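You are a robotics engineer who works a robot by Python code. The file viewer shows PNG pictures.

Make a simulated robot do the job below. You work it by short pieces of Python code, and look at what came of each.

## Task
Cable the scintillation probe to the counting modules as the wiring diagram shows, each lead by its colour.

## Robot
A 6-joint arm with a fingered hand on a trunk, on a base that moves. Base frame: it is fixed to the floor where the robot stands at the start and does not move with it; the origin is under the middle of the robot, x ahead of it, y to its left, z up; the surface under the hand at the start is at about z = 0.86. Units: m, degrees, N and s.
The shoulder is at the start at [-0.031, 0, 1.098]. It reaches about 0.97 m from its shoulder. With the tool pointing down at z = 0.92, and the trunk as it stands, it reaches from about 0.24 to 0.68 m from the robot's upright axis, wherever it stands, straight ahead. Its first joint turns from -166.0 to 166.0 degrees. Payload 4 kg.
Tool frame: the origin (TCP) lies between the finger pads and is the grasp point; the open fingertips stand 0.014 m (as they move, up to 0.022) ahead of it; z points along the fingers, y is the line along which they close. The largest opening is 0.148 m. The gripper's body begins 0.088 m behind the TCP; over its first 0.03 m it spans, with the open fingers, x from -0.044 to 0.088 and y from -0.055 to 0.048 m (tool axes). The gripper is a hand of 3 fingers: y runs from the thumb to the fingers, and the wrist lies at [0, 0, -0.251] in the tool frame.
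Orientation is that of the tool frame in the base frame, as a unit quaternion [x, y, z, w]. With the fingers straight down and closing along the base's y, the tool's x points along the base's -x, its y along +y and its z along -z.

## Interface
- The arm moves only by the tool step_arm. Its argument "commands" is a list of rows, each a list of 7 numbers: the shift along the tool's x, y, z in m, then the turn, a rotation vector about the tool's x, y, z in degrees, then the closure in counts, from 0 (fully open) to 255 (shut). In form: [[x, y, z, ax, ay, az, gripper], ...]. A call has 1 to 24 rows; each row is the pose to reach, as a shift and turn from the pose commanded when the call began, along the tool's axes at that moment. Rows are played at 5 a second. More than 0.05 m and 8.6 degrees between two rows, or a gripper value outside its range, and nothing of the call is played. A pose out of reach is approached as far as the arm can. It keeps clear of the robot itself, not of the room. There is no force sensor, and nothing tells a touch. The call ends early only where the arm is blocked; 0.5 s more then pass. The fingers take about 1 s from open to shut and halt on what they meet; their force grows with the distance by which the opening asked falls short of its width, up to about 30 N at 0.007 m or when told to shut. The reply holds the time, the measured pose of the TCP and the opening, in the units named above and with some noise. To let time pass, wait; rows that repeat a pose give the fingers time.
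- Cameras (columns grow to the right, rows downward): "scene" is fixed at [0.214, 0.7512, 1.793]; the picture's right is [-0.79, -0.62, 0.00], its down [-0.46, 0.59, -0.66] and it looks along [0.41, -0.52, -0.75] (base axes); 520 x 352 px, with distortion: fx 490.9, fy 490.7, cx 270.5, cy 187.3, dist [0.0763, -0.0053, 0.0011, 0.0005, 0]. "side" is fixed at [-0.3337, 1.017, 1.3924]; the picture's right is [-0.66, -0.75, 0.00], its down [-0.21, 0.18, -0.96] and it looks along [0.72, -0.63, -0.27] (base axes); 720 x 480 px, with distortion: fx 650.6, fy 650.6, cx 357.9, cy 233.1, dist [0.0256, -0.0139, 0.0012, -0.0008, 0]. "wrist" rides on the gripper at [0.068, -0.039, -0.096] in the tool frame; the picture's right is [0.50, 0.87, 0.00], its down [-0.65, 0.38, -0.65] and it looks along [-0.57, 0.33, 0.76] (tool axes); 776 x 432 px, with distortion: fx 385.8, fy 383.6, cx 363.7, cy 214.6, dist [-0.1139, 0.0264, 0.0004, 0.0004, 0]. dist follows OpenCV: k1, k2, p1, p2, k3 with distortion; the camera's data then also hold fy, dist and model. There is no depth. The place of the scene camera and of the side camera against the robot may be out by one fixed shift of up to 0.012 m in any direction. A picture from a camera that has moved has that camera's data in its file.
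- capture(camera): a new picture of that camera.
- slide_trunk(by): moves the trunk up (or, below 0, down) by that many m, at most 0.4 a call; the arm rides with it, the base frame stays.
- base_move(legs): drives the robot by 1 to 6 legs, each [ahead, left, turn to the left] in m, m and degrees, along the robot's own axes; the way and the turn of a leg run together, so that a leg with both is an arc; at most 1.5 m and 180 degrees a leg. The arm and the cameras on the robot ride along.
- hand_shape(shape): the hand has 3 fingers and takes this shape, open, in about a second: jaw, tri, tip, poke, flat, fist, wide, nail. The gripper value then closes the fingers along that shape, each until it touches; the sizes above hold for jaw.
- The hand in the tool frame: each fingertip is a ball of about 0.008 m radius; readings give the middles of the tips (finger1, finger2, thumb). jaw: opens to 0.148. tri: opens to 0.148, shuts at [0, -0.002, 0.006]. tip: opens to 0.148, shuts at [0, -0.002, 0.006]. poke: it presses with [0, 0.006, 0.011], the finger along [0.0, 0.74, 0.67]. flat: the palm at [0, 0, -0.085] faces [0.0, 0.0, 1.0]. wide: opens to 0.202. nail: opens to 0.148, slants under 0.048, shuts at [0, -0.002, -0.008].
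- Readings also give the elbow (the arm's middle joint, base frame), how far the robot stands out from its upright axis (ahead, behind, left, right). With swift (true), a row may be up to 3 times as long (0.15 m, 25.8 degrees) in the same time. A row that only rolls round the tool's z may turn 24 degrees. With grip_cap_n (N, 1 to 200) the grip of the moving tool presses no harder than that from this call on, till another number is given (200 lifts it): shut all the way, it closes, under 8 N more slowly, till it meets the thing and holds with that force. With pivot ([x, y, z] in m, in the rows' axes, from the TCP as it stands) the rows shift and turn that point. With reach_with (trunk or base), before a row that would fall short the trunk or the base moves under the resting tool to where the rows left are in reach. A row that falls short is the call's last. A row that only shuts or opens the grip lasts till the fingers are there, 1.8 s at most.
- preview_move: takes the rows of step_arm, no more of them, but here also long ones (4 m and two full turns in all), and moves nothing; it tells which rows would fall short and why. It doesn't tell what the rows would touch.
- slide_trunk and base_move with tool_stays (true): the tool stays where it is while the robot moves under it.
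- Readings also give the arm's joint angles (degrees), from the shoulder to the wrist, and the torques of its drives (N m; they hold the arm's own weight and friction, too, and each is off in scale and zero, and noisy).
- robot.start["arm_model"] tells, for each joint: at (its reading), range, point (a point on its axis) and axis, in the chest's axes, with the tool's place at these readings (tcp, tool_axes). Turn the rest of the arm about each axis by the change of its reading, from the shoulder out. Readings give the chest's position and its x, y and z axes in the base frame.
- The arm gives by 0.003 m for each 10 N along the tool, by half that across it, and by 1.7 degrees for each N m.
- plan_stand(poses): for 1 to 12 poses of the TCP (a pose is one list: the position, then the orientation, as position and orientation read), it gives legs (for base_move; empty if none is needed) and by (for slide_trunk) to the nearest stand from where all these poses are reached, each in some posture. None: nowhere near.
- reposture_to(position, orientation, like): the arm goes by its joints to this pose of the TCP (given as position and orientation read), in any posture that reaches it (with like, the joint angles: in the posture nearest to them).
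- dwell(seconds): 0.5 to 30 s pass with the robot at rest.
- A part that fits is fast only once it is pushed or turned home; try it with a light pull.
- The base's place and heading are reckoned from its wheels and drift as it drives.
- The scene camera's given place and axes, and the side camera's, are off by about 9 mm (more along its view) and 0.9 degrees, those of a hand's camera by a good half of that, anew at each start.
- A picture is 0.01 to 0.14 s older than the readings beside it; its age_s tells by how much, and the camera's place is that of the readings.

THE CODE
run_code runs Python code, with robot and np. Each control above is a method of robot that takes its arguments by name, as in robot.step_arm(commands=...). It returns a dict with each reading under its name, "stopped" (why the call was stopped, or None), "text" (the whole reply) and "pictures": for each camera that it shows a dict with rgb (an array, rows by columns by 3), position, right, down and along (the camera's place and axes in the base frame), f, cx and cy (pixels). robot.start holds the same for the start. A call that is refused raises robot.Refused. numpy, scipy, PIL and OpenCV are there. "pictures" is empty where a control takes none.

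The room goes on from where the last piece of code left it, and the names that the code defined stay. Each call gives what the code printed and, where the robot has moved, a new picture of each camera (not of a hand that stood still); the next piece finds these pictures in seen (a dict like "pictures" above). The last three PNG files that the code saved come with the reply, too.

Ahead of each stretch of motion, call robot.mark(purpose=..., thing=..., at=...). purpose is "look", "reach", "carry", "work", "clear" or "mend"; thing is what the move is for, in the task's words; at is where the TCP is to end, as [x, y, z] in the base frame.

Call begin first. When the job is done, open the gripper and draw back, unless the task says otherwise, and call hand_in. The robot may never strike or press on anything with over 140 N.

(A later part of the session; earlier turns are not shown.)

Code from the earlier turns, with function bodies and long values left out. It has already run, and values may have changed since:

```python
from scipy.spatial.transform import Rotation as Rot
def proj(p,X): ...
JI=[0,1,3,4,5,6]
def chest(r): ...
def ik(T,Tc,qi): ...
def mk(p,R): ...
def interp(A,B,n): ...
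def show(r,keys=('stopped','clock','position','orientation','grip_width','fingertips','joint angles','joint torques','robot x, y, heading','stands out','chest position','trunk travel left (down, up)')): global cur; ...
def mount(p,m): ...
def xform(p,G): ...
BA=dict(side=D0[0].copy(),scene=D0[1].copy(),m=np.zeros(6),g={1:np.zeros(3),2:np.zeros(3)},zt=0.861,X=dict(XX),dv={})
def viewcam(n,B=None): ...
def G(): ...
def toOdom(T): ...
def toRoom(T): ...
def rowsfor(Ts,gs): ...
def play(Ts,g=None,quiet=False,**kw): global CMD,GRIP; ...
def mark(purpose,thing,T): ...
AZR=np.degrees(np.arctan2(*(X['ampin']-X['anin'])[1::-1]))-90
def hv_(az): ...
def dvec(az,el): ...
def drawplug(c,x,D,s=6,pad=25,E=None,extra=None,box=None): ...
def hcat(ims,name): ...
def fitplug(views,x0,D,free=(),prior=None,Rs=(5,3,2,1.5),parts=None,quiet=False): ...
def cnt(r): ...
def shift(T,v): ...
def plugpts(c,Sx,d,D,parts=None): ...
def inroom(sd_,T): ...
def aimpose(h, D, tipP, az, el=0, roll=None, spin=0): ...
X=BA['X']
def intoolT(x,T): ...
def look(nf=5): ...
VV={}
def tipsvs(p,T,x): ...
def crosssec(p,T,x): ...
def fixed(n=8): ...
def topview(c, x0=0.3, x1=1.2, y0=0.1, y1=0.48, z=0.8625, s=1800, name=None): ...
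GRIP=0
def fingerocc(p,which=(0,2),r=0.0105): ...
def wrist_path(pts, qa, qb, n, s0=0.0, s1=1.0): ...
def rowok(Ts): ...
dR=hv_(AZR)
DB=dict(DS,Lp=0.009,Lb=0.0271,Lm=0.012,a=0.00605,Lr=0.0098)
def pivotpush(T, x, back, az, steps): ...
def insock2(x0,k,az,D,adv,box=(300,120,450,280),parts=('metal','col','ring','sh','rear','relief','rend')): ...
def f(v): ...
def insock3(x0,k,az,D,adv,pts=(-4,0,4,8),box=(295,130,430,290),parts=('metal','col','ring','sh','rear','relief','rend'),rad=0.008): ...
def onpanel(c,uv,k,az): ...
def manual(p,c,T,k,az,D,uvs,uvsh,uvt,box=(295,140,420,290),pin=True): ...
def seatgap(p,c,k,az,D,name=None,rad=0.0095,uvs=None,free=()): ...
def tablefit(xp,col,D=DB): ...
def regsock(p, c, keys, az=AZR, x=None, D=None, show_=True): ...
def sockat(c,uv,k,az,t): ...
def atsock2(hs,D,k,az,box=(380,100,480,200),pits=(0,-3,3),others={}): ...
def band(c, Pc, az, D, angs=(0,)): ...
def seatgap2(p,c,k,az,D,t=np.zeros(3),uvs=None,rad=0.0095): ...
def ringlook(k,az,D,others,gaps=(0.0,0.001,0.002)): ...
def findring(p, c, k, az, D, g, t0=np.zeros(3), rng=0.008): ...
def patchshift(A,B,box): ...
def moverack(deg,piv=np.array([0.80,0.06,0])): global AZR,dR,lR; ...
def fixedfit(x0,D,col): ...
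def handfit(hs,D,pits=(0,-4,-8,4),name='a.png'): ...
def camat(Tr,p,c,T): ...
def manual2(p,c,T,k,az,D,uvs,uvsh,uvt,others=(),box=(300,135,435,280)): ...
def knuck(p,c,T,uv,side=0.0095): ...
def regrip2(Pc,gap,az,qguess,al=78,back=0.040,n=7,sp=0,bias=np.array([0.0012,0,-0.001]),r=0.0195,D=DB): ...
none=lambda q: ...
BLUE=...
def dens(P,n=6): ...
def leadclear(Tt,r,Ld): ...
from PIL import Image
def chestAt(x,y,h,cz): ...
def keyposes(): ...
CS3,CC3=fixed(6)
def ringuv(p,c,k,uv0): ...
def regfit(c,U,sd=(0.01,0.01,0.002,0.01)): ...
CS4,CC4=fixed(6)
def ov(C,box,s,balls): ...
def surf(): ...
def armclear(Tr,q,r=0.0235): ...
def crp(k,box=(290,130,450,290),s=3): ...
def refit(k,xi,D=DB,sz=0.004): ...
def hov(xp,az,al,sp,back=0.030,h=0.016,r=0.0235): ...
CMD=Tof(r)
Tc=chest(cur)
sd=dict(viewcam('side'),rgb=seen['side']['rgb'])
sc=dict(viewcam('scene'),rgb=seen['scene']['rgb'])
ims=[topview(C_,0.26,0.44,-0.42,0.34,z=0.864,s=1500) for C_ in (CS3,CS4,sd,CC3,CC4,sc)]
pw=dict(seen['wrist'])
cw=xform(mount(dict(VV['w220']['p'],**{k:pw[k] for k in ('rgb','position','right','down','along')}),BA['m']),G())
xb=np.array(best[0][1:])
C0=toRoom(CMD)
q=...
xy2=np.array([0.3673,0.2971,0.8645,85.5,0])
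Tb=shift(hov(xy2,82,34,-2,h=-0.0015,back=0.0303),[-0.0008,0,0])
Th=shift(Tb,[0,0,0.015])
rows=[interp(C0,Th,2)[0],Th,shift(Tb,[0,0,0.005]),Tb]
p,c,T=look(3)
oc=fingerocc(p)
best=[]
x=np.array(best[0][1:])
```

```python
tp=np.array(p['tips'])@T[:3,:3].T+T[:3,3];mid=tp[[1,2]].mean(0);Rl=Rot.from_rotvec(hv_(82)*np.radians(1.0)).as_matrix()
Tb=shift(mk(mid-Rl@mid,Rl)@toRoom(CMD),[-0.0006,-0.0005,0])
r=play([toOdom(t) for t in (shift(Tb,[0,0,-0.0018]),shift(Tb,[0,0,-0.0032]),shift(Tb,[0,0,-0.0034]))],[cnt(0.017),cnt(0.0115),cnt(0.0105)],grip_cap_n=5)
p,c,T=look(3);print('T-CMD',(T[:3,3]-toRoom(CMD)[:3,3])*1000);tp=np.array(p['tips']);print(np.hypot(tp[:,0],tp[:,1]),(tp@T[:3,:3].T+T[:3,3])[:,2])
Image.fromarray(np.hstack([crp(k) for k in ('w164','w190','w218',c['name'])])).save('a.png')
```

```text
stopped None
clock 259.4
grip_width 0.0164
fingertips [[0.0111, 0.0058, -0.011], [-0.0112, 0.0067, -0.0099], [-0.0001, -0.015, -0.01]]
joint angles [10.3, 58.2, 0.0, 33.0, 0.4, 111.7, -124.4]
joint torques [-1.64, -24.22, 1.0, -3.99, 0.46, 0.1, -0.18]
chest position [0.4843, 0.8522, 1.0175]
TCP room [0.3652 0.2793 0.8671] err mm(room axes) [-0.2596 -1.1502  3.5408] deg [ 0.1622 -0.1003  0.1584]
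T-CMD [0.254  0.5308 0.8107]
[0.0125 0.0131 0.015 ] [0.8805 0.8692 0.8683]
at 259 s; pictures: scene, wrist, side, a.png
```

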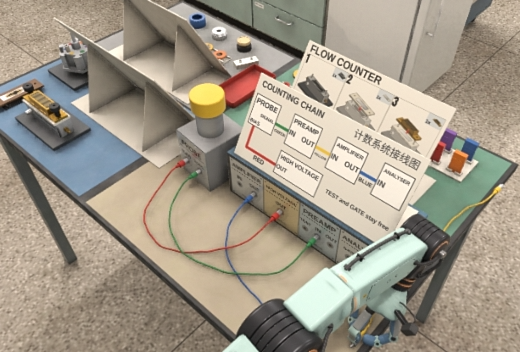

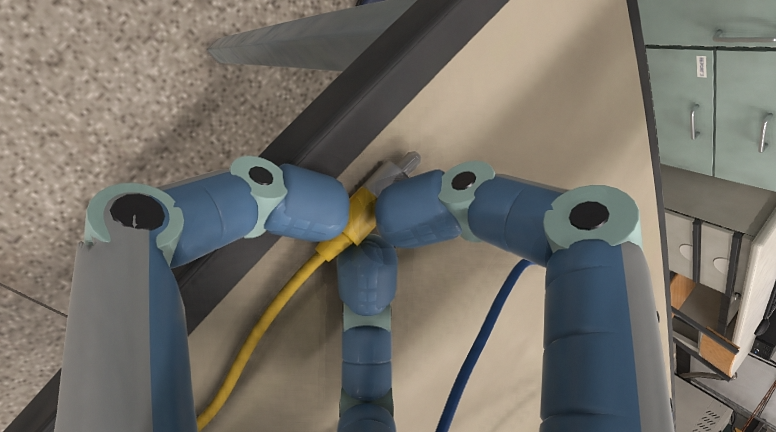

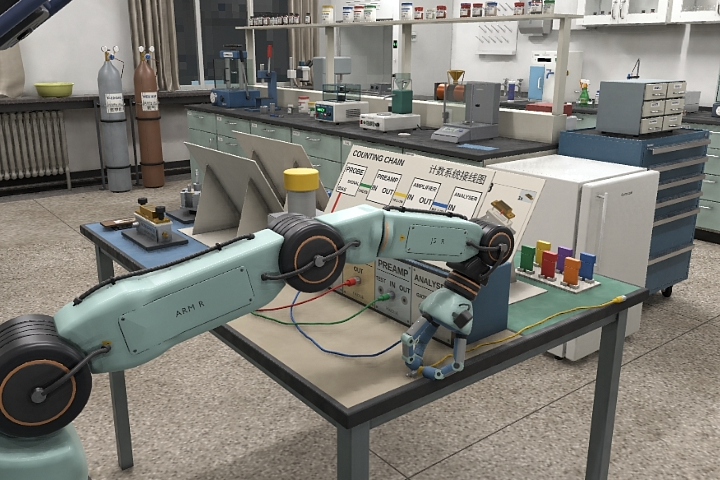

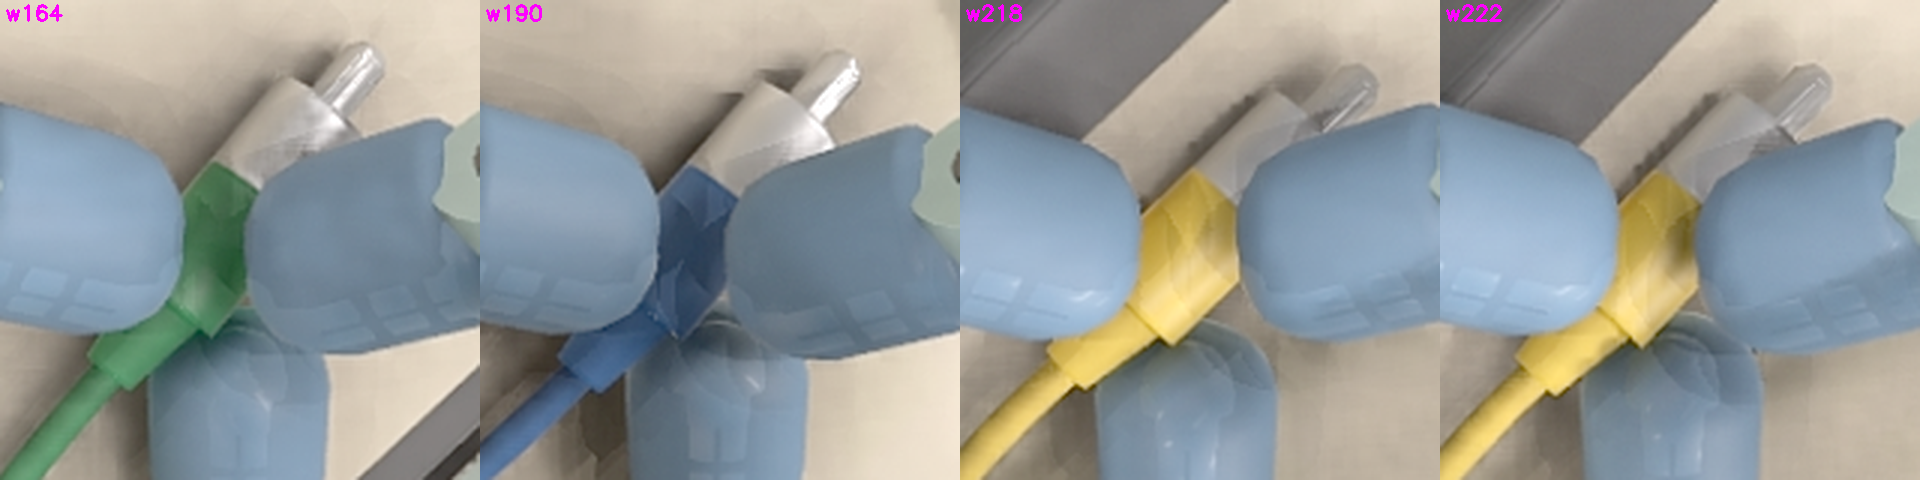

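```python
sd2=dict(viewcam('side'),rgb=seen['side']['rgb']);sc2=dict(viewcam('scene'),rgb=seen['scene']['rgb'])
ims=[topview(C_,0.26,0.40,-0.38,0.08,z=0.864,s=2400) for C_ in (sd,sd2,sc,sc2)]
Image.fromarray(np.hstack(ims)).save('a.png')
hcat([np.array(Image.fromarray(C_['rgb']).crop((570,270,660,325)).resize((900,550),Image.LANCZOS)) for C_ in (sd,sd2)],'b.png')
```

```text
at 259 s; pictures: a.png, b.png
```

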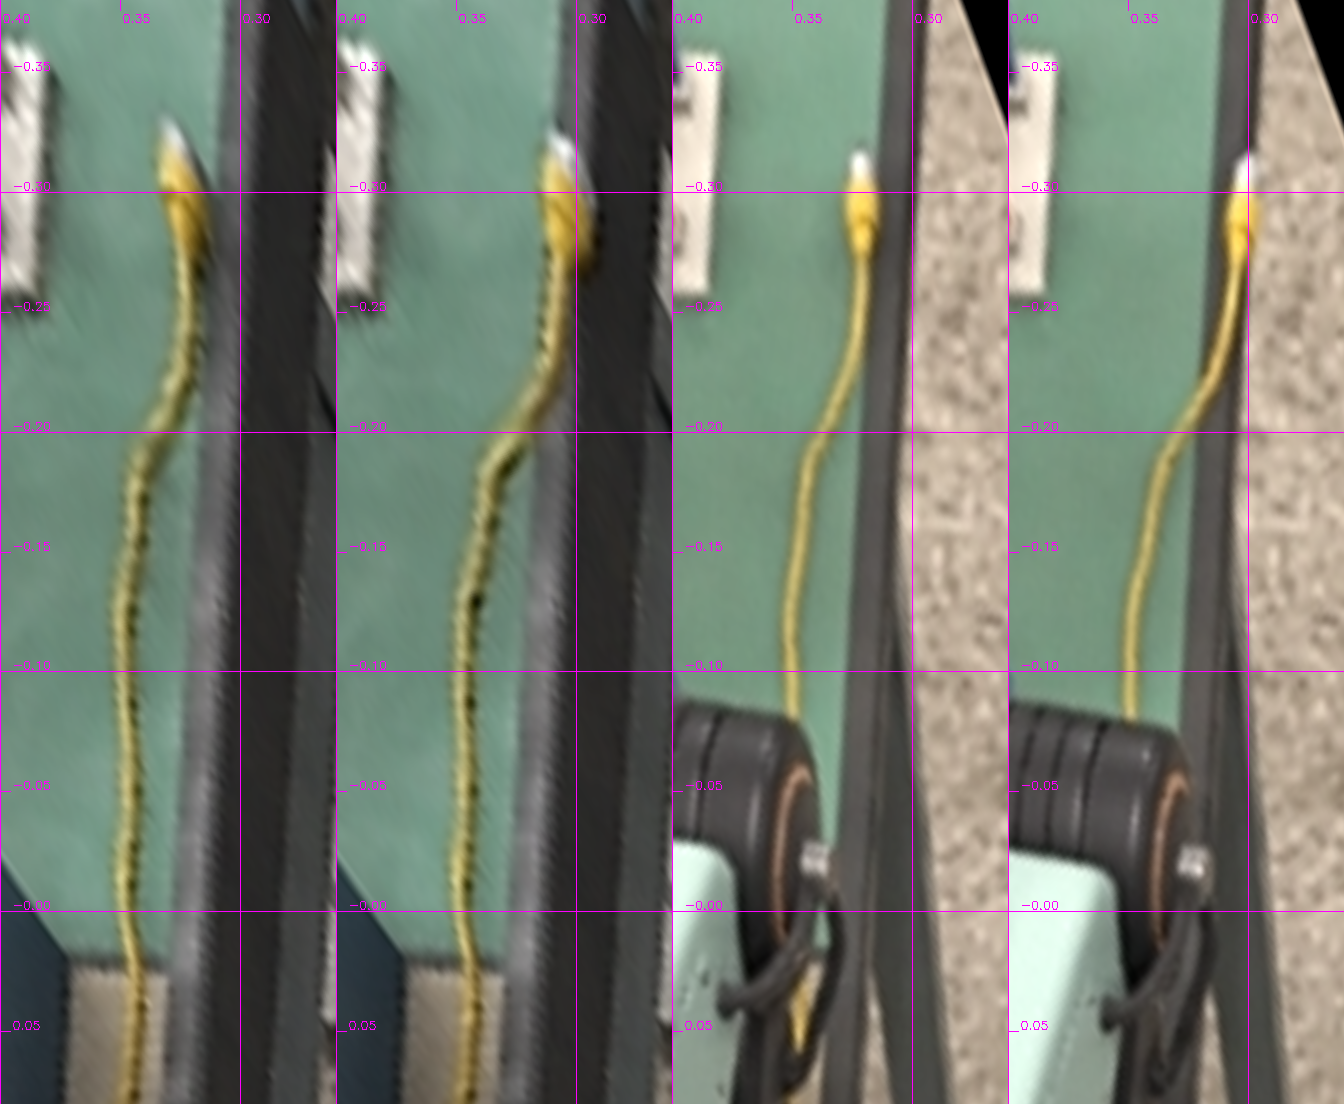

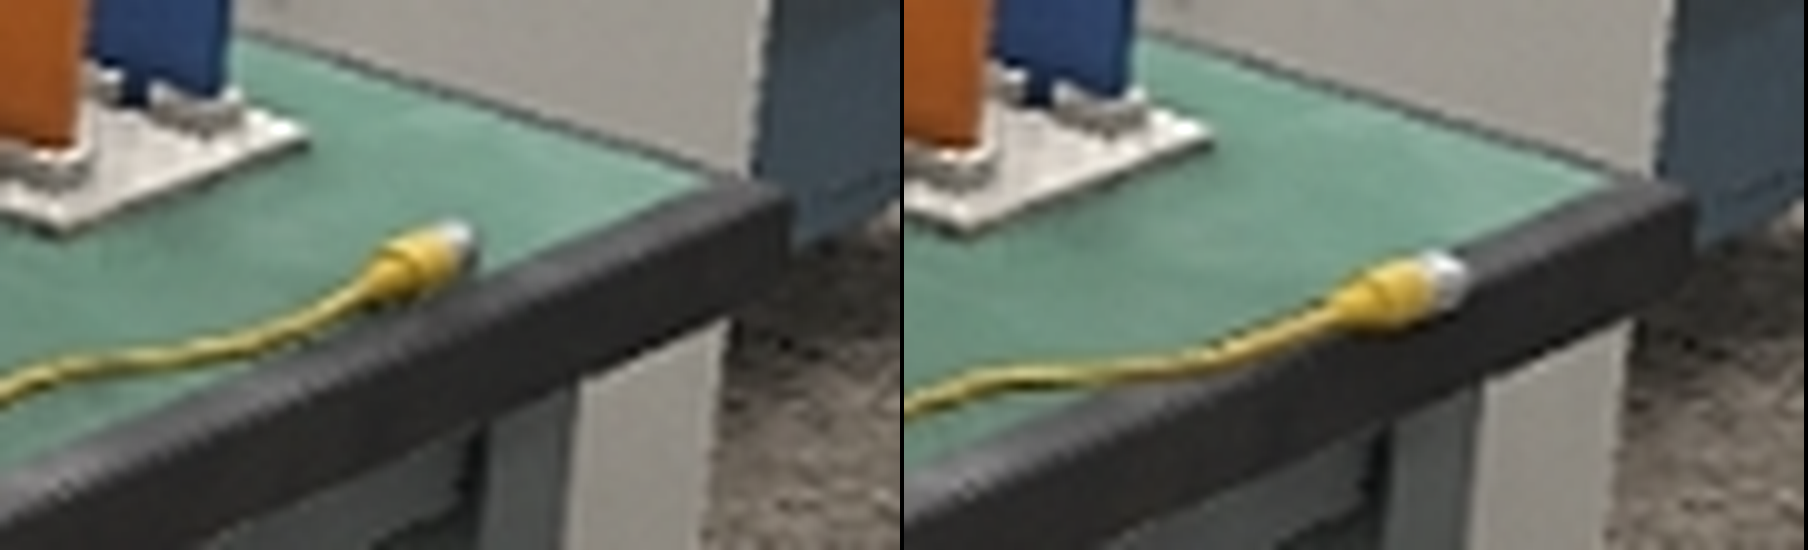

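```python
C0=toRoom(CMD)
rows=[shift(C0,v) for v in ([0,0.02,0.0015],[0.001,0.055,0.002],[0.006,0.088,0.0024],[0.016,0.113,0.0027],[0.022,0.126,0.003])]
print([round(leadclear(t,0.014,BLUE)*1e3) for t in rows])
mark('carry','yellow lead, near plug',rows[-1])
r=play([toOdom(t) for t in rows])
p,c,T=look(3);print('T-CMD',(T[:3,3]-toRoom(CMD)[:3,3])*1000);tp=np.array(p['tips']);print(np.hypot(tp[:,0],tp[:,1]),(tp@T[:3,:3].T+T[:3,3])[:,2])
Image.fromarray(np.hstack([crp(k) for k in ('w164','w190','w222',c['name'])])).save('a.png')
```

```text
[9, 8, 16, 25, 33]
stopped None
clock 260.8
grip_width 0.0138
fingertips [[0.0093, 0.006, -0.0102], [-0.0106, 0.007, -0.0094], [-0.0003, -0.0142, -0.009]]
joint angles [10.7, 32.2, 0.0, 84.9, 0.1, 85.7, -125.0]
joint torques [-1.71, -20.08, 1.06, -3.88, 0.43, 0.33, -0.08]
chest position [0.4829, 0.8511, 1.016]
TCP room [0.3858 0.4062 0.8675] err mm(room axes) [-1.6434 -0.2826  0.9408] deg [ 0.193  -0.1131  0.0945]
T-CMD [ 0.1649  1.6075 -0.1637]
[0.0111 0.0127 0.0142] [0.881  0.8712 0.8696]
at 261 s; pictures: scene, wrist, side, a.png
```

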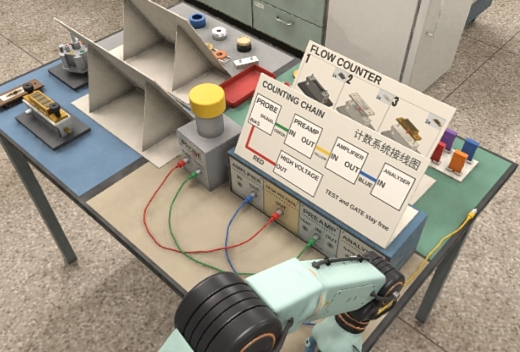

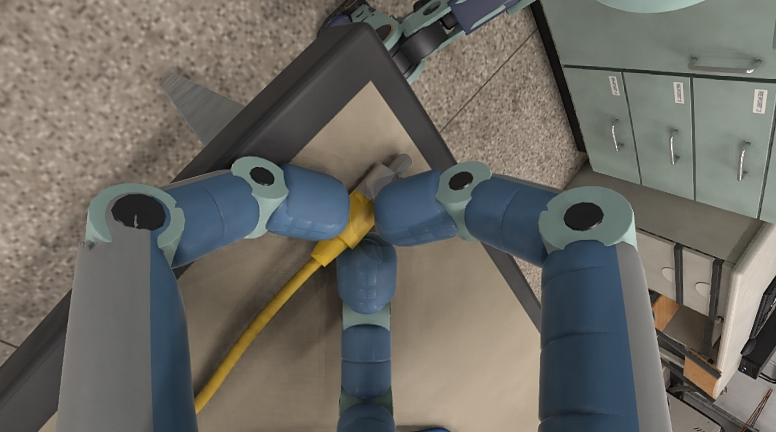

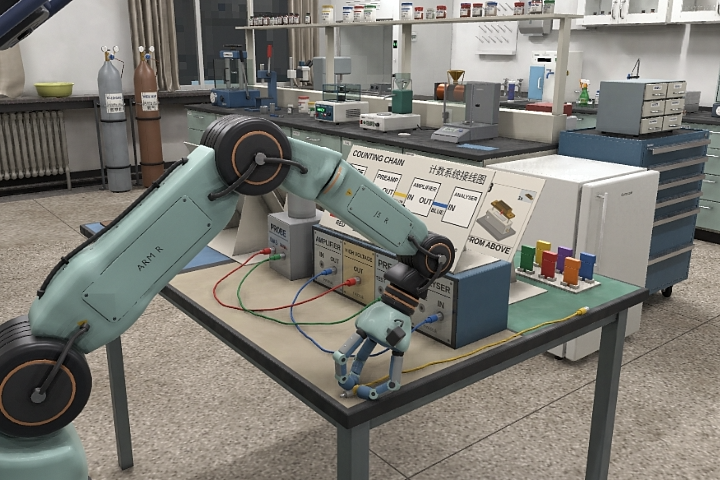

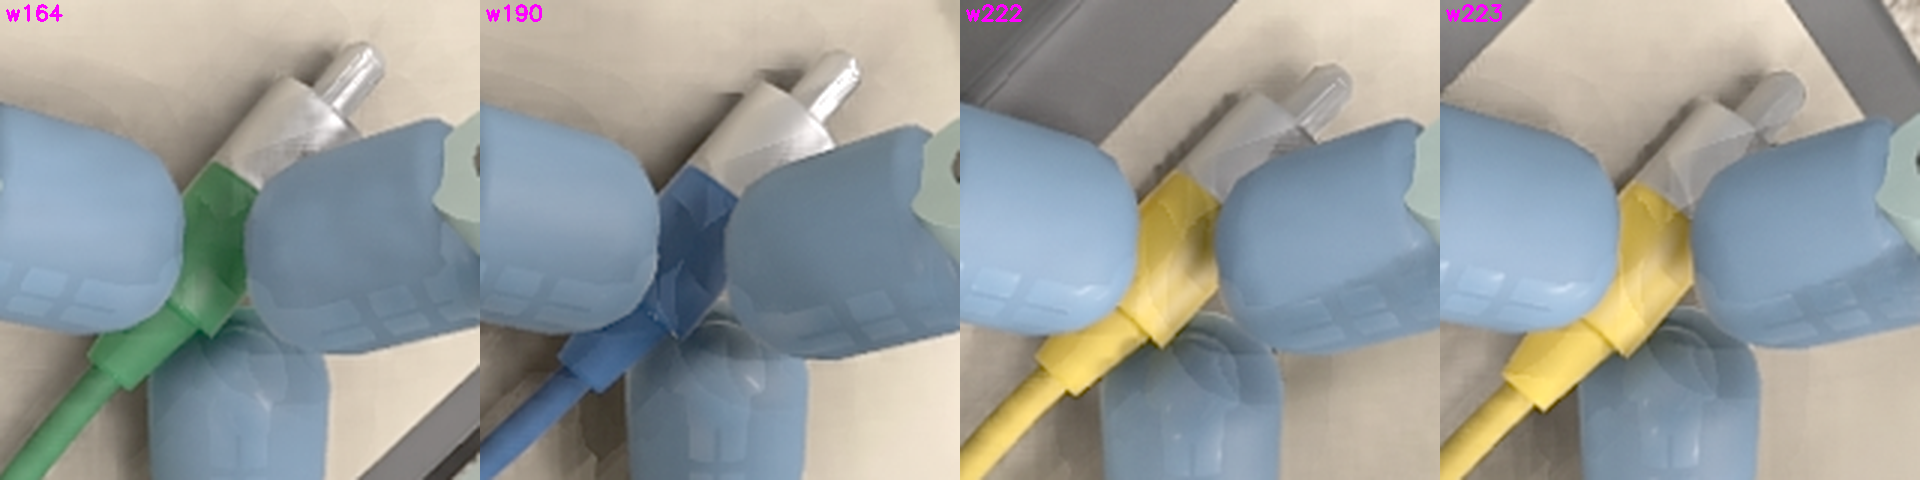

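```python
sd3=dict(viewcam('side'),rgb=seen['side']['rgb']);sc3=dict(viewcam('scene'),rgb=seen['scene']['rgb'])
ims=[topview(C_,0.28,0.42,-0.25,0.35,z=0.864,s=1800) for C_ in (sd3,sc3)]
Image.fromarray(np.hstack(ims)).save('b.png')
oc=fingerocc(p,r=0.0095);best=[];tp=np.array(p['tips'])@T[:3,:3].T+T[:3,3];mid=tp[[1,2]].mean(0)
for dz in (0.865,0.867):
  for al_ in (0.022,0.024,0.026):
    for dx in (-0.001,0.001):
      xi=np.r_[mid[:2]+hv_(83)[:2]*al_+[dx,0],dz,83,0]
      x_,_,E=fitplug([(c,oc)],xi,DB,prior=lambda v:[(v[2]-0.8658)/0.002,v[4]/3],Rs=(3,2,1.5),quiet=True)
      best.append((int(sum(((np.abs(((proj(c,P)-e)*n).sum(1))<0.7)&ok).sum() for (t,P),(e,n,ok) in zip(plugpts(c,x_[:3],dvec(x_[3],x_[4]),DB),E[0]))),*x_))
best.sort(reverse=True);print(np.array(best)[:6]);x=np.array(best[0][1:]);crosssec(p,T,x);print(intoolT(x,T))
hcat([drawplug(c,x,DB,6,pad=25)],'a.png')
```

```text
[[52.      0.3878  0.4227  0.8644 84.6331 -4.9893]
 [49.      0.3878  0.4228  0.8634 84.3372 -4.6043]
 [41.      0.3892  0.4228  0.8653 82.7103 -2.6865]
 [40.      0.3873  0.4225  0.8651 83.32   -1.0943]
 [36.      0.3899  0.4229  0.8661 82.4482 -0.1983]
 [34.      0.3906  0.4225  0.8664 81.5341  0.6172]]
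f1 along -12.5 left -1.6 up 15.6 radial 15.7 ang 96
f2 along -25.5 left -12.0 up 4.6 radial 12.9 ang 159
th along -25.6 left 11.5 up 3.0 radial 11.9 ang 15
(array([0.0104, 0.0039, 0.0098]), array([0.6959, 0.3515, 0.6262]))
at 261 s; pictures: b.png, a.png
```

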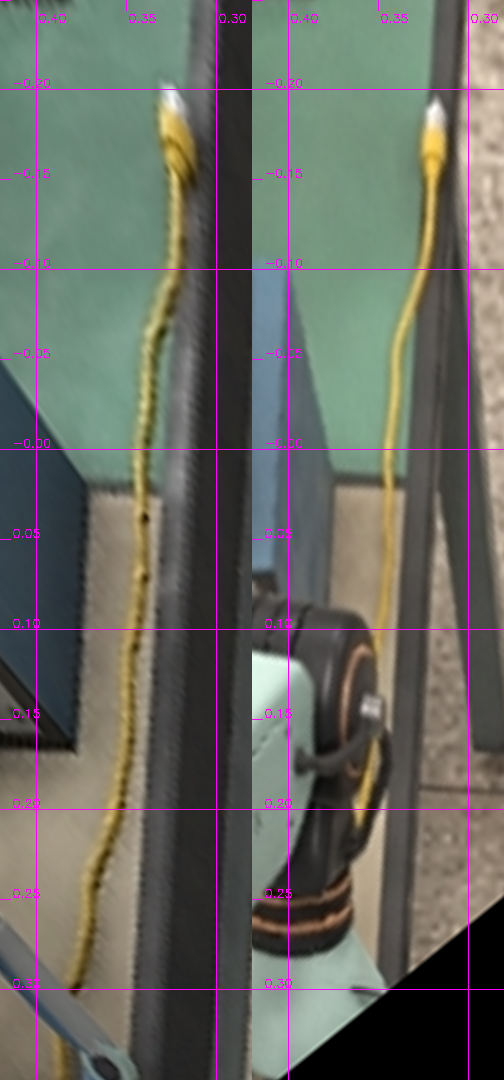

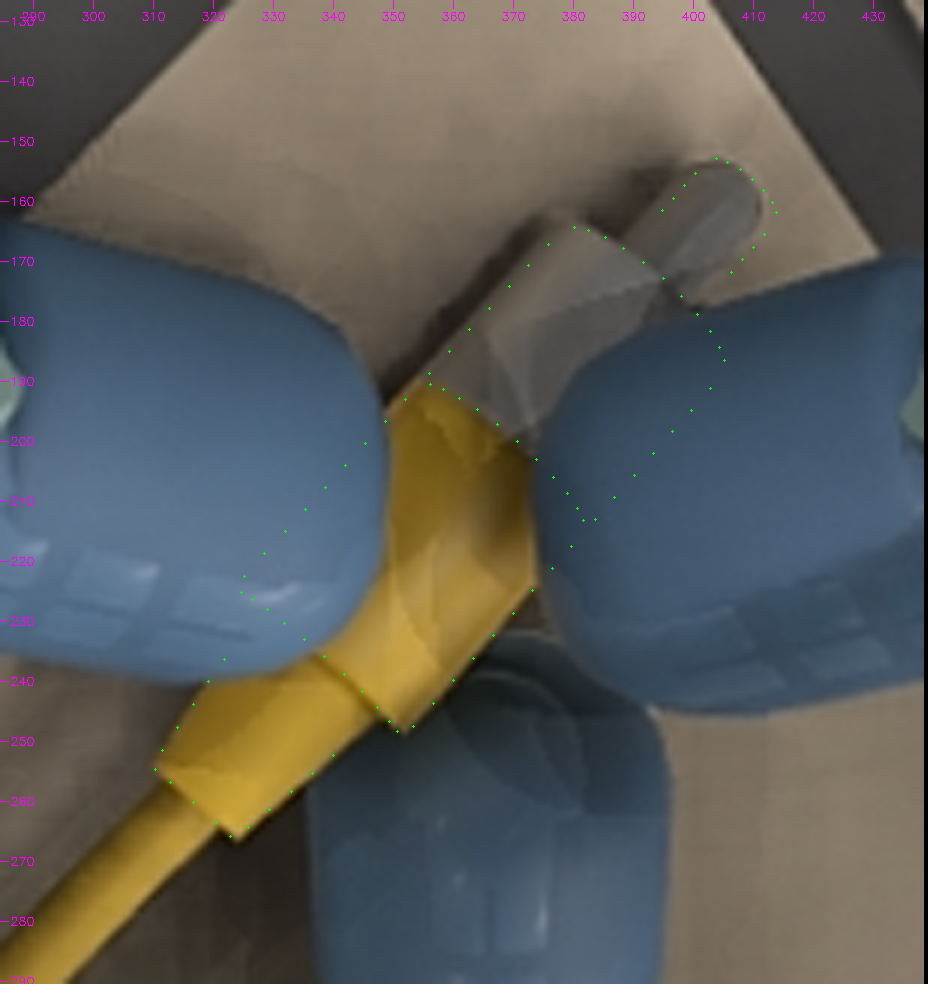

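```python
C0=toRoom(CMD);h0=intoolT(x,T)
rows=[shift(C0,np.array(v)*1e-3) for v in ([1,0,3.5],[6,1,9],[18,6,18],[32,14,30])]
mark('carry','yellow lead, near plug',rows[-1])
r=play([toOdom(t) for t in rows])
p,c,T,x,hs=handfit(h0,DB,pits=(0,-4,-8))
sd4,sc4=fixed(1);Image.fromarray(np.hstack([topview(C_,0.28,0.46,-0.25,0.35,z=0.864,s=1800) for C_ in (sd3,sc3,sd4,sc4)])).save('b.png')
```

```text
stopped None
clock 262.2
grip_width 0.0131
fingertips [[0.0111, 0.0052, -0.0097], [-0.0106, 0.007, -0.0094], [-0.0003, -0.0142, -0.009]]
joint angles [7.7, 27.4, 0.0, 88.4, 1.5, 87.3, -122.4]
joint torques [-1.06, -22.01, 1.08, -5.29, 0.12, 0.66, -0.06]
chest position [0.4829, 0.8509, 1.016]
TCP room [0.4187 0.4203 0.8971] err mm(room axes) [-0.7311 -0.1801  0.5408] deg [-0.0361 -0.0438 -0.0514]
[62, 62, 62, 62, 61, 60, 60, 43, 42] [ 0.4197  0.4367  0.893  84.4662 -7.3736]
f1 along -12.0 left -0.2 up 16.6 radial 16.6 ang 91
f2 along -25.8 left -12.2 up 4.7 radial 13.1 ang 159
th along -25.7 left 11.3 up 3.0 radial 11.7 ang 15
(array([0.0099, 0.0034, 0.0106]), array([0.6715, 0.3362, 0.6604])) 41.33113404026449
at 262 s; pictures: scene, wrist, side, a.png, b.png
```

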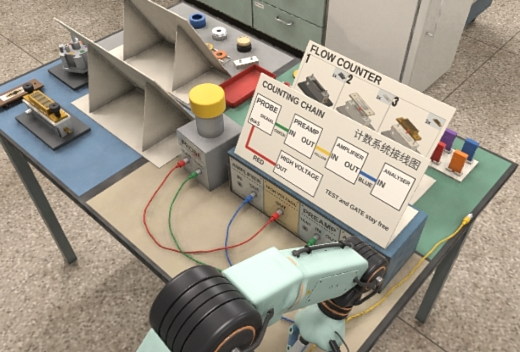

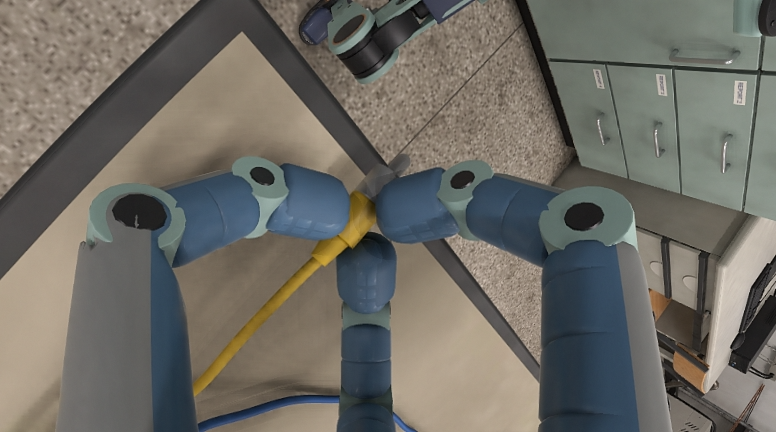

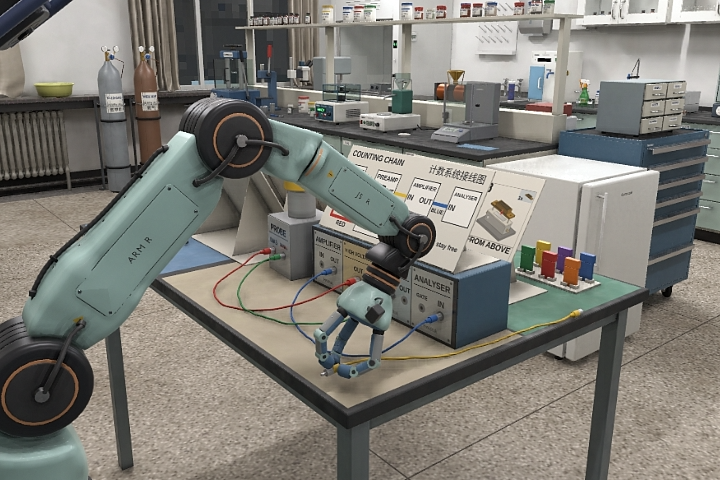

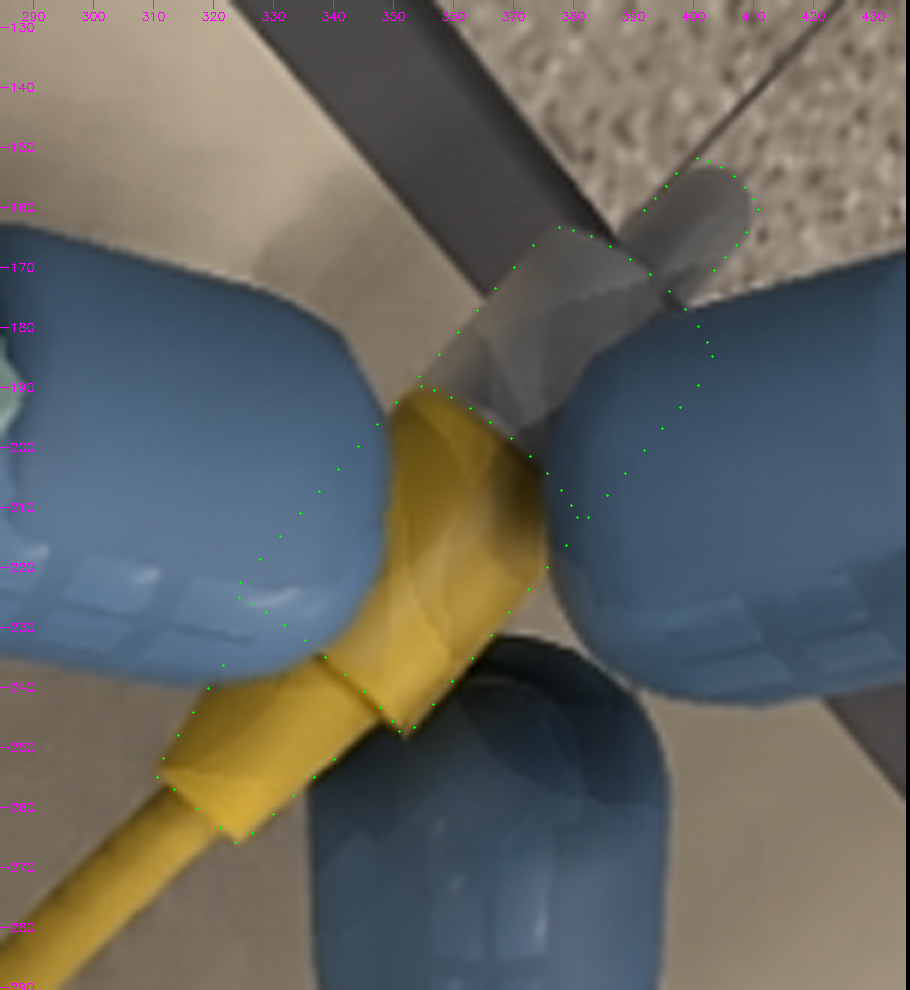

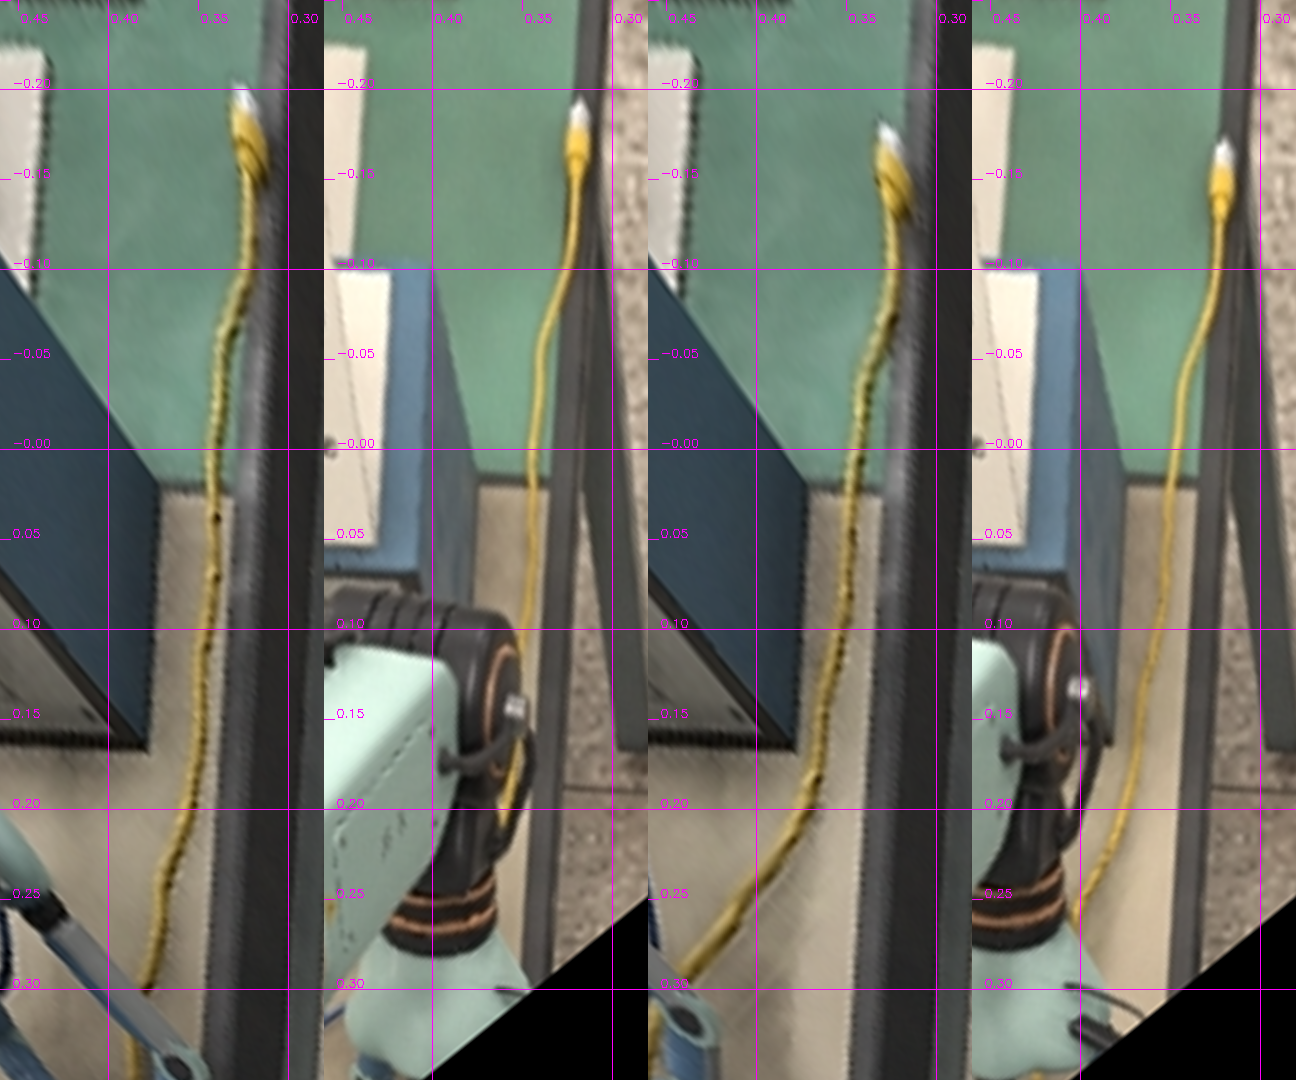

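```python
Tc=chest(cur);X['ampin']=X['ampin']+np.array([0,-0.0012,0]) if X['ampin'][1]>0.1435 else X['ampin']
Ta=aimpose(hs,DB,X['ampin']-dR*0.010,AZR,el=4);qA,e=ik(toOdom(Ta),Tc,[-42,38,0,78,118,-38,-34]);print(qA,e,Ta[:3,3])
qa,_=ik(CMD,Tc,cur['joint angles']);P0=toRoom(CMD)[:3,3]
def plugrow(t,q):
    tr=toRoom(t);xx=inroom(hs,tr);up=tr[:3,:3]@hv_(30);dd=dvec(xx[3],xx[4]);l=np.cross([0,0,1.],dd);l/=np.linalg.norm(l);u=np.cross(dd,l)
    tail=xx[:3]-dd*0.037;hang=tail-dd*0.09
    print(np.round(tr[:3,3],3),np.round(q[JI]),'plug az %.0f el %.0f roll %.0f'%(xx[3],xx[4],np.degrees(np.arctan2(-up@l,up@u))),'hang',np.round(hang,3),min(min(v) for v in armclear(tr,q,0.014).values()))
for s_ in (0.45,0.55):
    qb=qa.copy();qb[4:]=qa[4:]+(qA[4:]-qa[4:])*s_
    T2,Q=wrist_path([P0,[0.44,0.485,0.98],[0.485,0.53,1.12],[0.52,0.53,1.25]],qa,qb,14,0.1,1)
    for t,q in zip(T2,Q): plugrow(t,q)
    rowok(T2)
```

```text
[-37.6611  34.129    0.      82.2673 111.503  -35.7994 -29.337 ] 7.974746687994376e-06 [0.8001 0.1766 0.9135]
[0.422 0.43  0.907] [   8.   25.   91.    2.   87. -122.] plug az 84 el -7 roll 2 hang [0.41 0.32 0.92] 131
[0.427 0.451 0.93 ] [   8.   19.   96.    2.   86. -122.] plug az 83 el -9 roll 2 hang [0.413 0.341 0.946] 167
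[0.433 0.47  0.954] [  10.   11.  103.    6.   82. -118.] plug az 75 el -15 roll 1 hang [0.404 0.365 0.981] 221
[0.44  0.484 0.979] [  13.    2.  109.   11.   77. -114.] plug az 66 el -21 roll -1 hang [0.396 0.389 1.018] 258
[0.447 0.497 1.005] [  15.   -7.  116.   15.   72. -111.] plug az 56 el -28 roll -5 hang [0.391 0.415 1.057] 280
[0.456 0.509 1.032] [  17.  -17.  122.   19.   67. -107.] plug az 45 el -35 roll -11 hang [0.389 0.445 1.095] 305
[0.466 0.52  1.061] [  18.  -27.  127.   24.   63. -104.] plug az 31 el -40 roll -21 hang [0.391 0.475 1.132] 334
[0.475 0.527 1.089] [  20.  -37.  131.   28.   58. -100.] plug az 16 el -43 roll -33 hang [0.395 0.505 1.165] 358
[0.484 0.53  1.118] [ 20. -45. 134.  32.  53. -96.] plug az 1 el -43 roll -46 hang [0.401 0.528 1.193] 378
[0.493 0.53  1.147] [ 20. -51. 137.  36.  48. -93.] plug az -11 el -39 roll -56 hang [0.406 0.547 1.216] 396
[0.501 0.53  1.177] [ 19. -56. 138.  41.  44. -89.] plug az -20 el -33 roll -64 hang [0.411 0.562 1.236] 411
[0.509 0.53  1.206] [ 17. -60. 139.  45.  39. -86.] plug az -25 el -25 roll -69 hang [0.416 0.573 1.253] 426
[0.517 0.53  1.236] [ 14. -62. 139.  49.  34. -82.] plug az -28 el -17 roll -72 hang [0.421 0.581 1.268] 440
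[0.52 0.53 1.25] [ 13. -63. 139.  51.  32. -80.] plug az -29 el -13 roll -73 hang [0.424 0.583 1.274] 446
max turn 12.0 max step 0.032 rows 14
[0.422 0.43  0.907] [   8.   25.   91.    2.   87. -122.] plug az 84 el -7 roll 2 hang [0.41 0.32 0.92] 131
[0.427 0.451 0.93 ] [   8.   19.   96.    2.   86. -122.] plug az 83 el -9 roll 2 hang [0.412 0.341 0.946] 167
[0.433 0.47  0.954] [  11.   10.  104.    8.   80. -117.] plug az 73 el -16 roll 1 hang [0.4   0.367 0.983] 225
[0.44  0.484 0.979] [  14.    1.  111.   13.   75. -113.] plug az 61 el -23 roll -2 hang [0.389 0.394 1.021] 260
[0.447 0.497 1.005] [  17.  -10.  118.   18.   69. -108.] plug az 48 el -30 roll -8 hang [0.382 0.424 1.06 ] 281
[0.456 0.509 1.032] [  19.  -20.  125.   23.   63. -104.] plug az 34 el -36 roll -16 hang [0.379 0.459 1.097] 308
[0.466 0.52  1.061] [  21.  -32.  132.   28.   57. -100.] plug az 17 el -40 roll -28 hang [0.382 0.495 1.131] 339
[0.475 0.527 1.089] [ 22. -42. 137.  34.  51. -95.] plug az -0 el -39 roll -41 hang [0.388 0.527 1.159] 362
[0.484 0.53  1.118] [ 21. -50. 141.  39.  46. -91.] plug az -14 el -35 roll -53 hang [0.394 0.553 1.181] 382
[0.493 0.53  1.147] [ 20. -56. 143.  44.  40. -86.] plug az -24 el -28 roll -61 hang [0.401 0.57  1.198] 398
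[0.501 0.53  1.177] [ 17. -61. 145.  49.  34. -82.] plug az -30 el -19 roll -65 hang [0.408 0.582 1.211] 413
[0.509 0.53  1.206] [ 14. -64. 145.  54.  28. -78.] plug az -33 el -9 roll -67 hang [0.415 0.589 1.221] 425
[0.517 0.53  1.236] [  9. -65. 145.  60.  22. -73.] plug az -34 el 2 roll -66 hang [0.423 0.592 1.231] 438
[0.52 0.53 1.25] [  6. -66. 145.  62.  20. -71.] plug az -34 el 6 roll -66 hang [0.428 0.592 1.236] 444
max turn 13.8 max step 0.032 rows 14
at 262 s; pictures: none, as the robot has not moved
```

```python
from scipy.interpolate import PchipInterpolator
def plugR(az,el,roll):
    d=hs[1]/np.linalg.norm(hs[1]);u=hv_(30);u=u-d*(u@d);u/=np.linalg.norm(u);A=np.stack([d,u,np.cross(d,u)],1)
    dd=dvec(az,el);l=np.cross([0,0,1.],dd);l/=np.linalg.norm(l);uu=np.cross(dd,l)*np.cos(np.radians(roll))-l*np.sin(np.radians(roll))
    return np.stack([dd,uu,np.cross(dd,uu)],1)@A.T
def plugpath(keys,n,q):
    keys=np.array(keys,float);sp=PchipInterpolator(keys[:,0],keys[:,1:]);wv=np.ones(n);wv[0]=wv[-1]=0.5;S_=np.cumsum(wv)/wv.sum();Ts=[];Q=[]
    for s in S_:
        v=sp(s);t=toOdom(mk(v[:3],plugR(*v[3:])));q,e=ik(t,Tc,q);Ts.append(t);Q.append(q.copy())
        if e>0.5: print('IK',e)
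    return Ts,Q
xx=inroom(hs,toRoom(CMD));print(xx)
keys=[[0,*P0,xx[3],xx[4],2],[0.25,0.44,0.485,0.975,58,-4,-4],[0.5,0.485,0.52,1.07,22,0,-18],[0.75,0.515,0.52,1.165,-10,0,-38],[1,0.52,0.515,1.245,-34,2,-58]]
TsA,QA=plugpath(keys,19,qa)
for t,q in zip(TsA,QA): plugrow(t,q)
rowok(TsA);print(robot.preview_move(commands=rowsfor(TsA,[GRIP]*len(TsA)))['text'])
```

```text
[ 0.4195  0.4351  0.8934 84.4476 -7.4178]
[0.421 0.429 0.904] [   8.   26.   90.    3.   88. -121.] plug az 82 el -7 roll 2 hang [0.404 0.319 0.917] 127
[0.424 0.446 0.921] [  10.   23.   93.    6.   88. -119.] plug az 77 el -6 roll 1 hang [0.397 0.337 0.932] 148
[0.428 0.461 0.938] [  12.   19.   96.    9.   89. -117.] plug az 71 el -6 roll -1 hang [0.391 0.355 0.948] 170
[0.434 0.474 0.956] [  15.   16.   99.   13.   90. -115.] plug az 65 el -5 roll -2 hang [0.385 0.373 0.964] 196
[0.44  0.485 0.975] [  17.   13.  102.   18.   91. -113.] plug az 58 el -4 roll -4 hang [0.38  0.391 0.981] 224
[0.448 0.496 0.995] [  20.    9.  105.   22.   92. -111.] plug az 51 el -3 roll -6 hang [0.376 0.41  0.999] 256
[0.459 0.506 1.016] [  24.    4.  109.   28.   92. -109.] plug az 43 el -2 roll -9 hang [0.375 0.431 1.018] 275
[0.47  0.514 1.038] [  28.   -1.  114.   34.   92. -107.] plug az 34 el -1 roll -13 hang [0.377 0.452 1.038] 291
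[0.481 0.519 1.059] [  31.   -7.  118.   40.   91. -105.] plug az 26 el -0 roll -16 hang [0.379 0.471 1.058] 307
[0.489 0.52  1.081] [  34.  -12.  122.   46.   90. -103.] plug az 18 el -0 roll -20 hang [0.382 0.486 1.079] 322
[0.497 0.52  1.102] [  37.  -18.  125.   52.   89. -101.] plug az 11 el 0 roll -24 hang [0.387 0.5   1.101] 338
[0.505 0.52  1.124] [ 40. -25. 129.  57.  87. -99.] plug az 3 el -0 roll -29 hang [0.393 0.514 1.122] 357
[0.511 0.52  1.145] [ 42. -32. 132.  62.  85. -96.] plug az -4 el 0 roll -33 hang [0.399 0.527 1.143] 371
[0.515 0.52  1.165] [ 44. -38. 134.  66.  82. -93.] plug az -10 el -0 roll -38 hang [0.405 0.54  1.163] 385
[0.517 0.52  1.184] [ 46. -44. 136.  69.  78. -90.] plug az -16 el 0 roll -42 hang [0.409 0.551 1.182] 399
[0.518 0.519 1.202] [ 45. -49. 137.  71.  73. -87.] plug az -22 el 1 roll -47 hang [0.414 0.56  1.2  ] 411
[0.519 0.517 1.22 ] [ 41. -54. 138.  72.  64. -82.] plug az -27 el 1 roll -51 hang [0.419 0.568 1.216] 421
[0.52  0.516 1.237] [ 27. -58. 139.  66.  45. -74.] plug az -32 el 2 roll -56 hang [0.424 0.574 1.232] 428
[0.52  0.515 1.245] [ 10. -60. 139.  51.  29. -59.] plug az -34 el 2 roll -58 hang [0.427 0.577 1.239] 431
max turn 9.1 max step 0.026 rows 19
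would fall short: row 11, 12, 13, 14, 15, 16, 17, 18, 19 (row 11: the arm would meet the robot's body; short by 0.015 m and 5.0 degrees; another posture of the arm reaches the last pose; with reach_with the robot looks for a place from which the rows are in reach)
fingertips at the last pose, as now bent (base frame): [[0.509, 0.506, 1.253], [0.487, 0.502, 1.256], [0.495, 0.511, 1.234]]
at 262 s; pictures: scene, wrist, side
```

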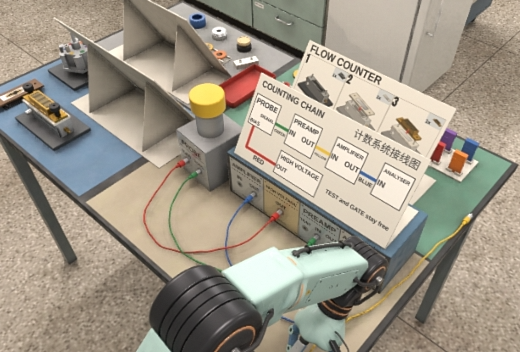

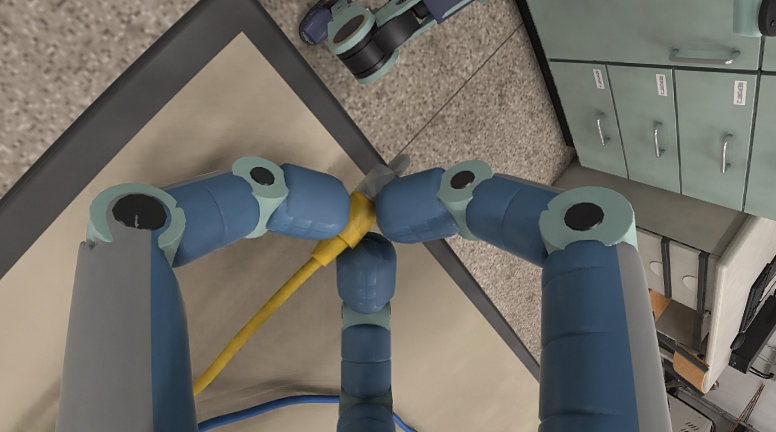

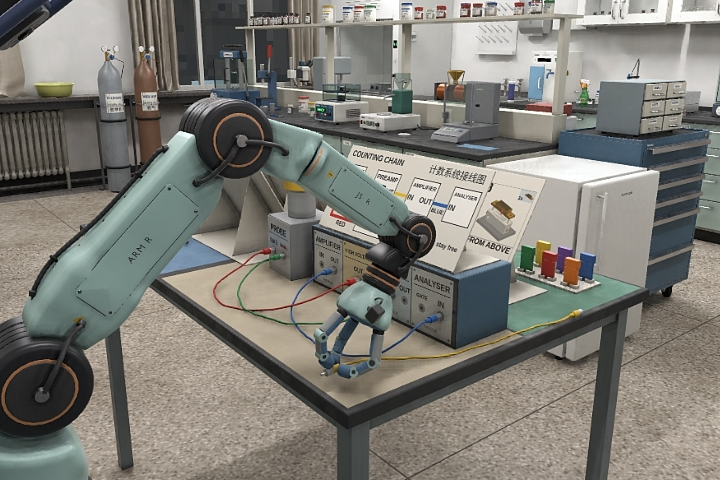

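```python
keys=[[0,*P0,xx[3],xx[4],2],[0.25,0.44,0.49,0.975,60,-8,0],[0.5,0.48,0.52,1.08,28,-10,0],[0.75,0.505,0.505,1.2,0,-12,0],[1,0.515,0.475,1.31,-22,-10,-8]]
TsA,QA=plugpath(keys,20,qa)
for t,q in zip(TsA,QA): plugrow(t,q)
rowok(TsA);print(robot.preview_move(commands=rowsfor(TsA,[GRIP]*len(TsA)))['text'])
```

```text
[0.421 0.43  0.904] [   8.   25.   91.    3.   87. -122.] plug az 82 el -7 roll 2 hang [0.404 0.32  0.917] 128
[0.424 0.447 0.919] [  10.   22.   94.    5.   87. -120.] plug az 78 el -7 roll 1 hang [0.399 0.339 0.932] 152
[0.428 0.463 0.935] [  12.   18.   98.    8.   87. -117.] plug az 72 el -8 roll 1 hang [0.393 0.357 0.948] 177
[0.433 0.477 0.952] [  13.   14.  101.   11.   87. -115.] plug az 67 el -8 roll 0 hang [0.389 0.375 0.966] 203
[0.439 0.488 0.97 ] [  15.   11.  103.   13.   88. -111.] plug az 61 el -8 roll 0 hang [0.384 0.391 0.985] 228
[0.445 0.497 0.99 ] [  16.    7.  105.   16.   89. -107.] plug az 55 el -8 roll -0 hang [0.381 0.406 1.004] 255
[0.454 0.505 1.011] [  18.    3.  107.   19.   89. -102.] plug az 49 el -9 roll -0 hang [0.379 0.423 1.026] 273
[0.463 0.513 1.033] [ 19.  -1. 109.  21.  90. -97.] plug az 42 el -9 roll -0 hang [0.379 0.44  1.05 ] 285
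[0.472 0.518 1.056] [ 20.  -5. 110.  24.  91. -90.] plug az 35 el -10 roll 0 hang [0.38  0.456 1.074] 297
[0.48 0.52 1.08] [ 21.  -9. 110.  26.  92. -84.] plug az 28 el -10 roll 0 hang [0.382 0.469 1.098] 309
[0.486 0.519 1.104] [ 21. -12. 109.  28.  93. -77.] plug az 22 el -10 roll -0 hang [0.383 0.479 1.124] 320
[0.492 0.516 1.13 ] [ 21. -14. 107.  30.  94. -70.] plug az 16 el -11 roll -0 hang [0.386 0.488 1.15 ] 332
[0.498 0.513 1.156] [ 21. -16. 105.  31.  95. -63.] plug az 10 el -12 roll -0 hang [0.389 0.495 1.177] 345
[0.502 0.508 1.181] [ 21. -18. 102.  32.  96. -55.] plug az 4 el -12 roll -0 hang [0.393 0.502 1.203] 358
[0.506 0.504 1.206] [ 21. -19.  99.  33.  97. -48.] plug az -1 el -12 roll -0 hang [0.396 0.508 1.228] 371
[0.509 0.499 1.23 ] [ 21. -20.  95.  34.  97. -42.] plug az -6 el -12 roll -1 hang [0.399 0.512 1.252] 382
[0.511 0.493 1.253] [ 21. -21.  92.  35.  97. -37.] plug az -11 el -12 roll -2 hang [0.403 0.515 1.274] 394
[0.513 0.486 1.276] [ 21. -21.  90.  35.  96. -32.] plug az -16 el -11 roll -4 hang [0.407 0.517 1.297] 403
[0.515 0.479 1.299] [ 21. -22.  87.  36.  94. -28.] plug az -20 el -10 roll -7 hang [0.411 0.518 1.318] 410
[0.515 0.475 1.31 ] [ 21. -22.  85.  35.  94. -25.] plug az -22 el -10 roll -8 hang [0.413 0.518 1.328] 414
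max turn 7.1 max step 0.027 rows 20
every row is in reach
fingertips at the last pose, as now bent (base frame): [[0.498, 0.458, 1.324], [0.477, 0.453, 1.317], [0.487, 0.475, 1.311]]
at 262 s; pictures: scene, wrist, side
```

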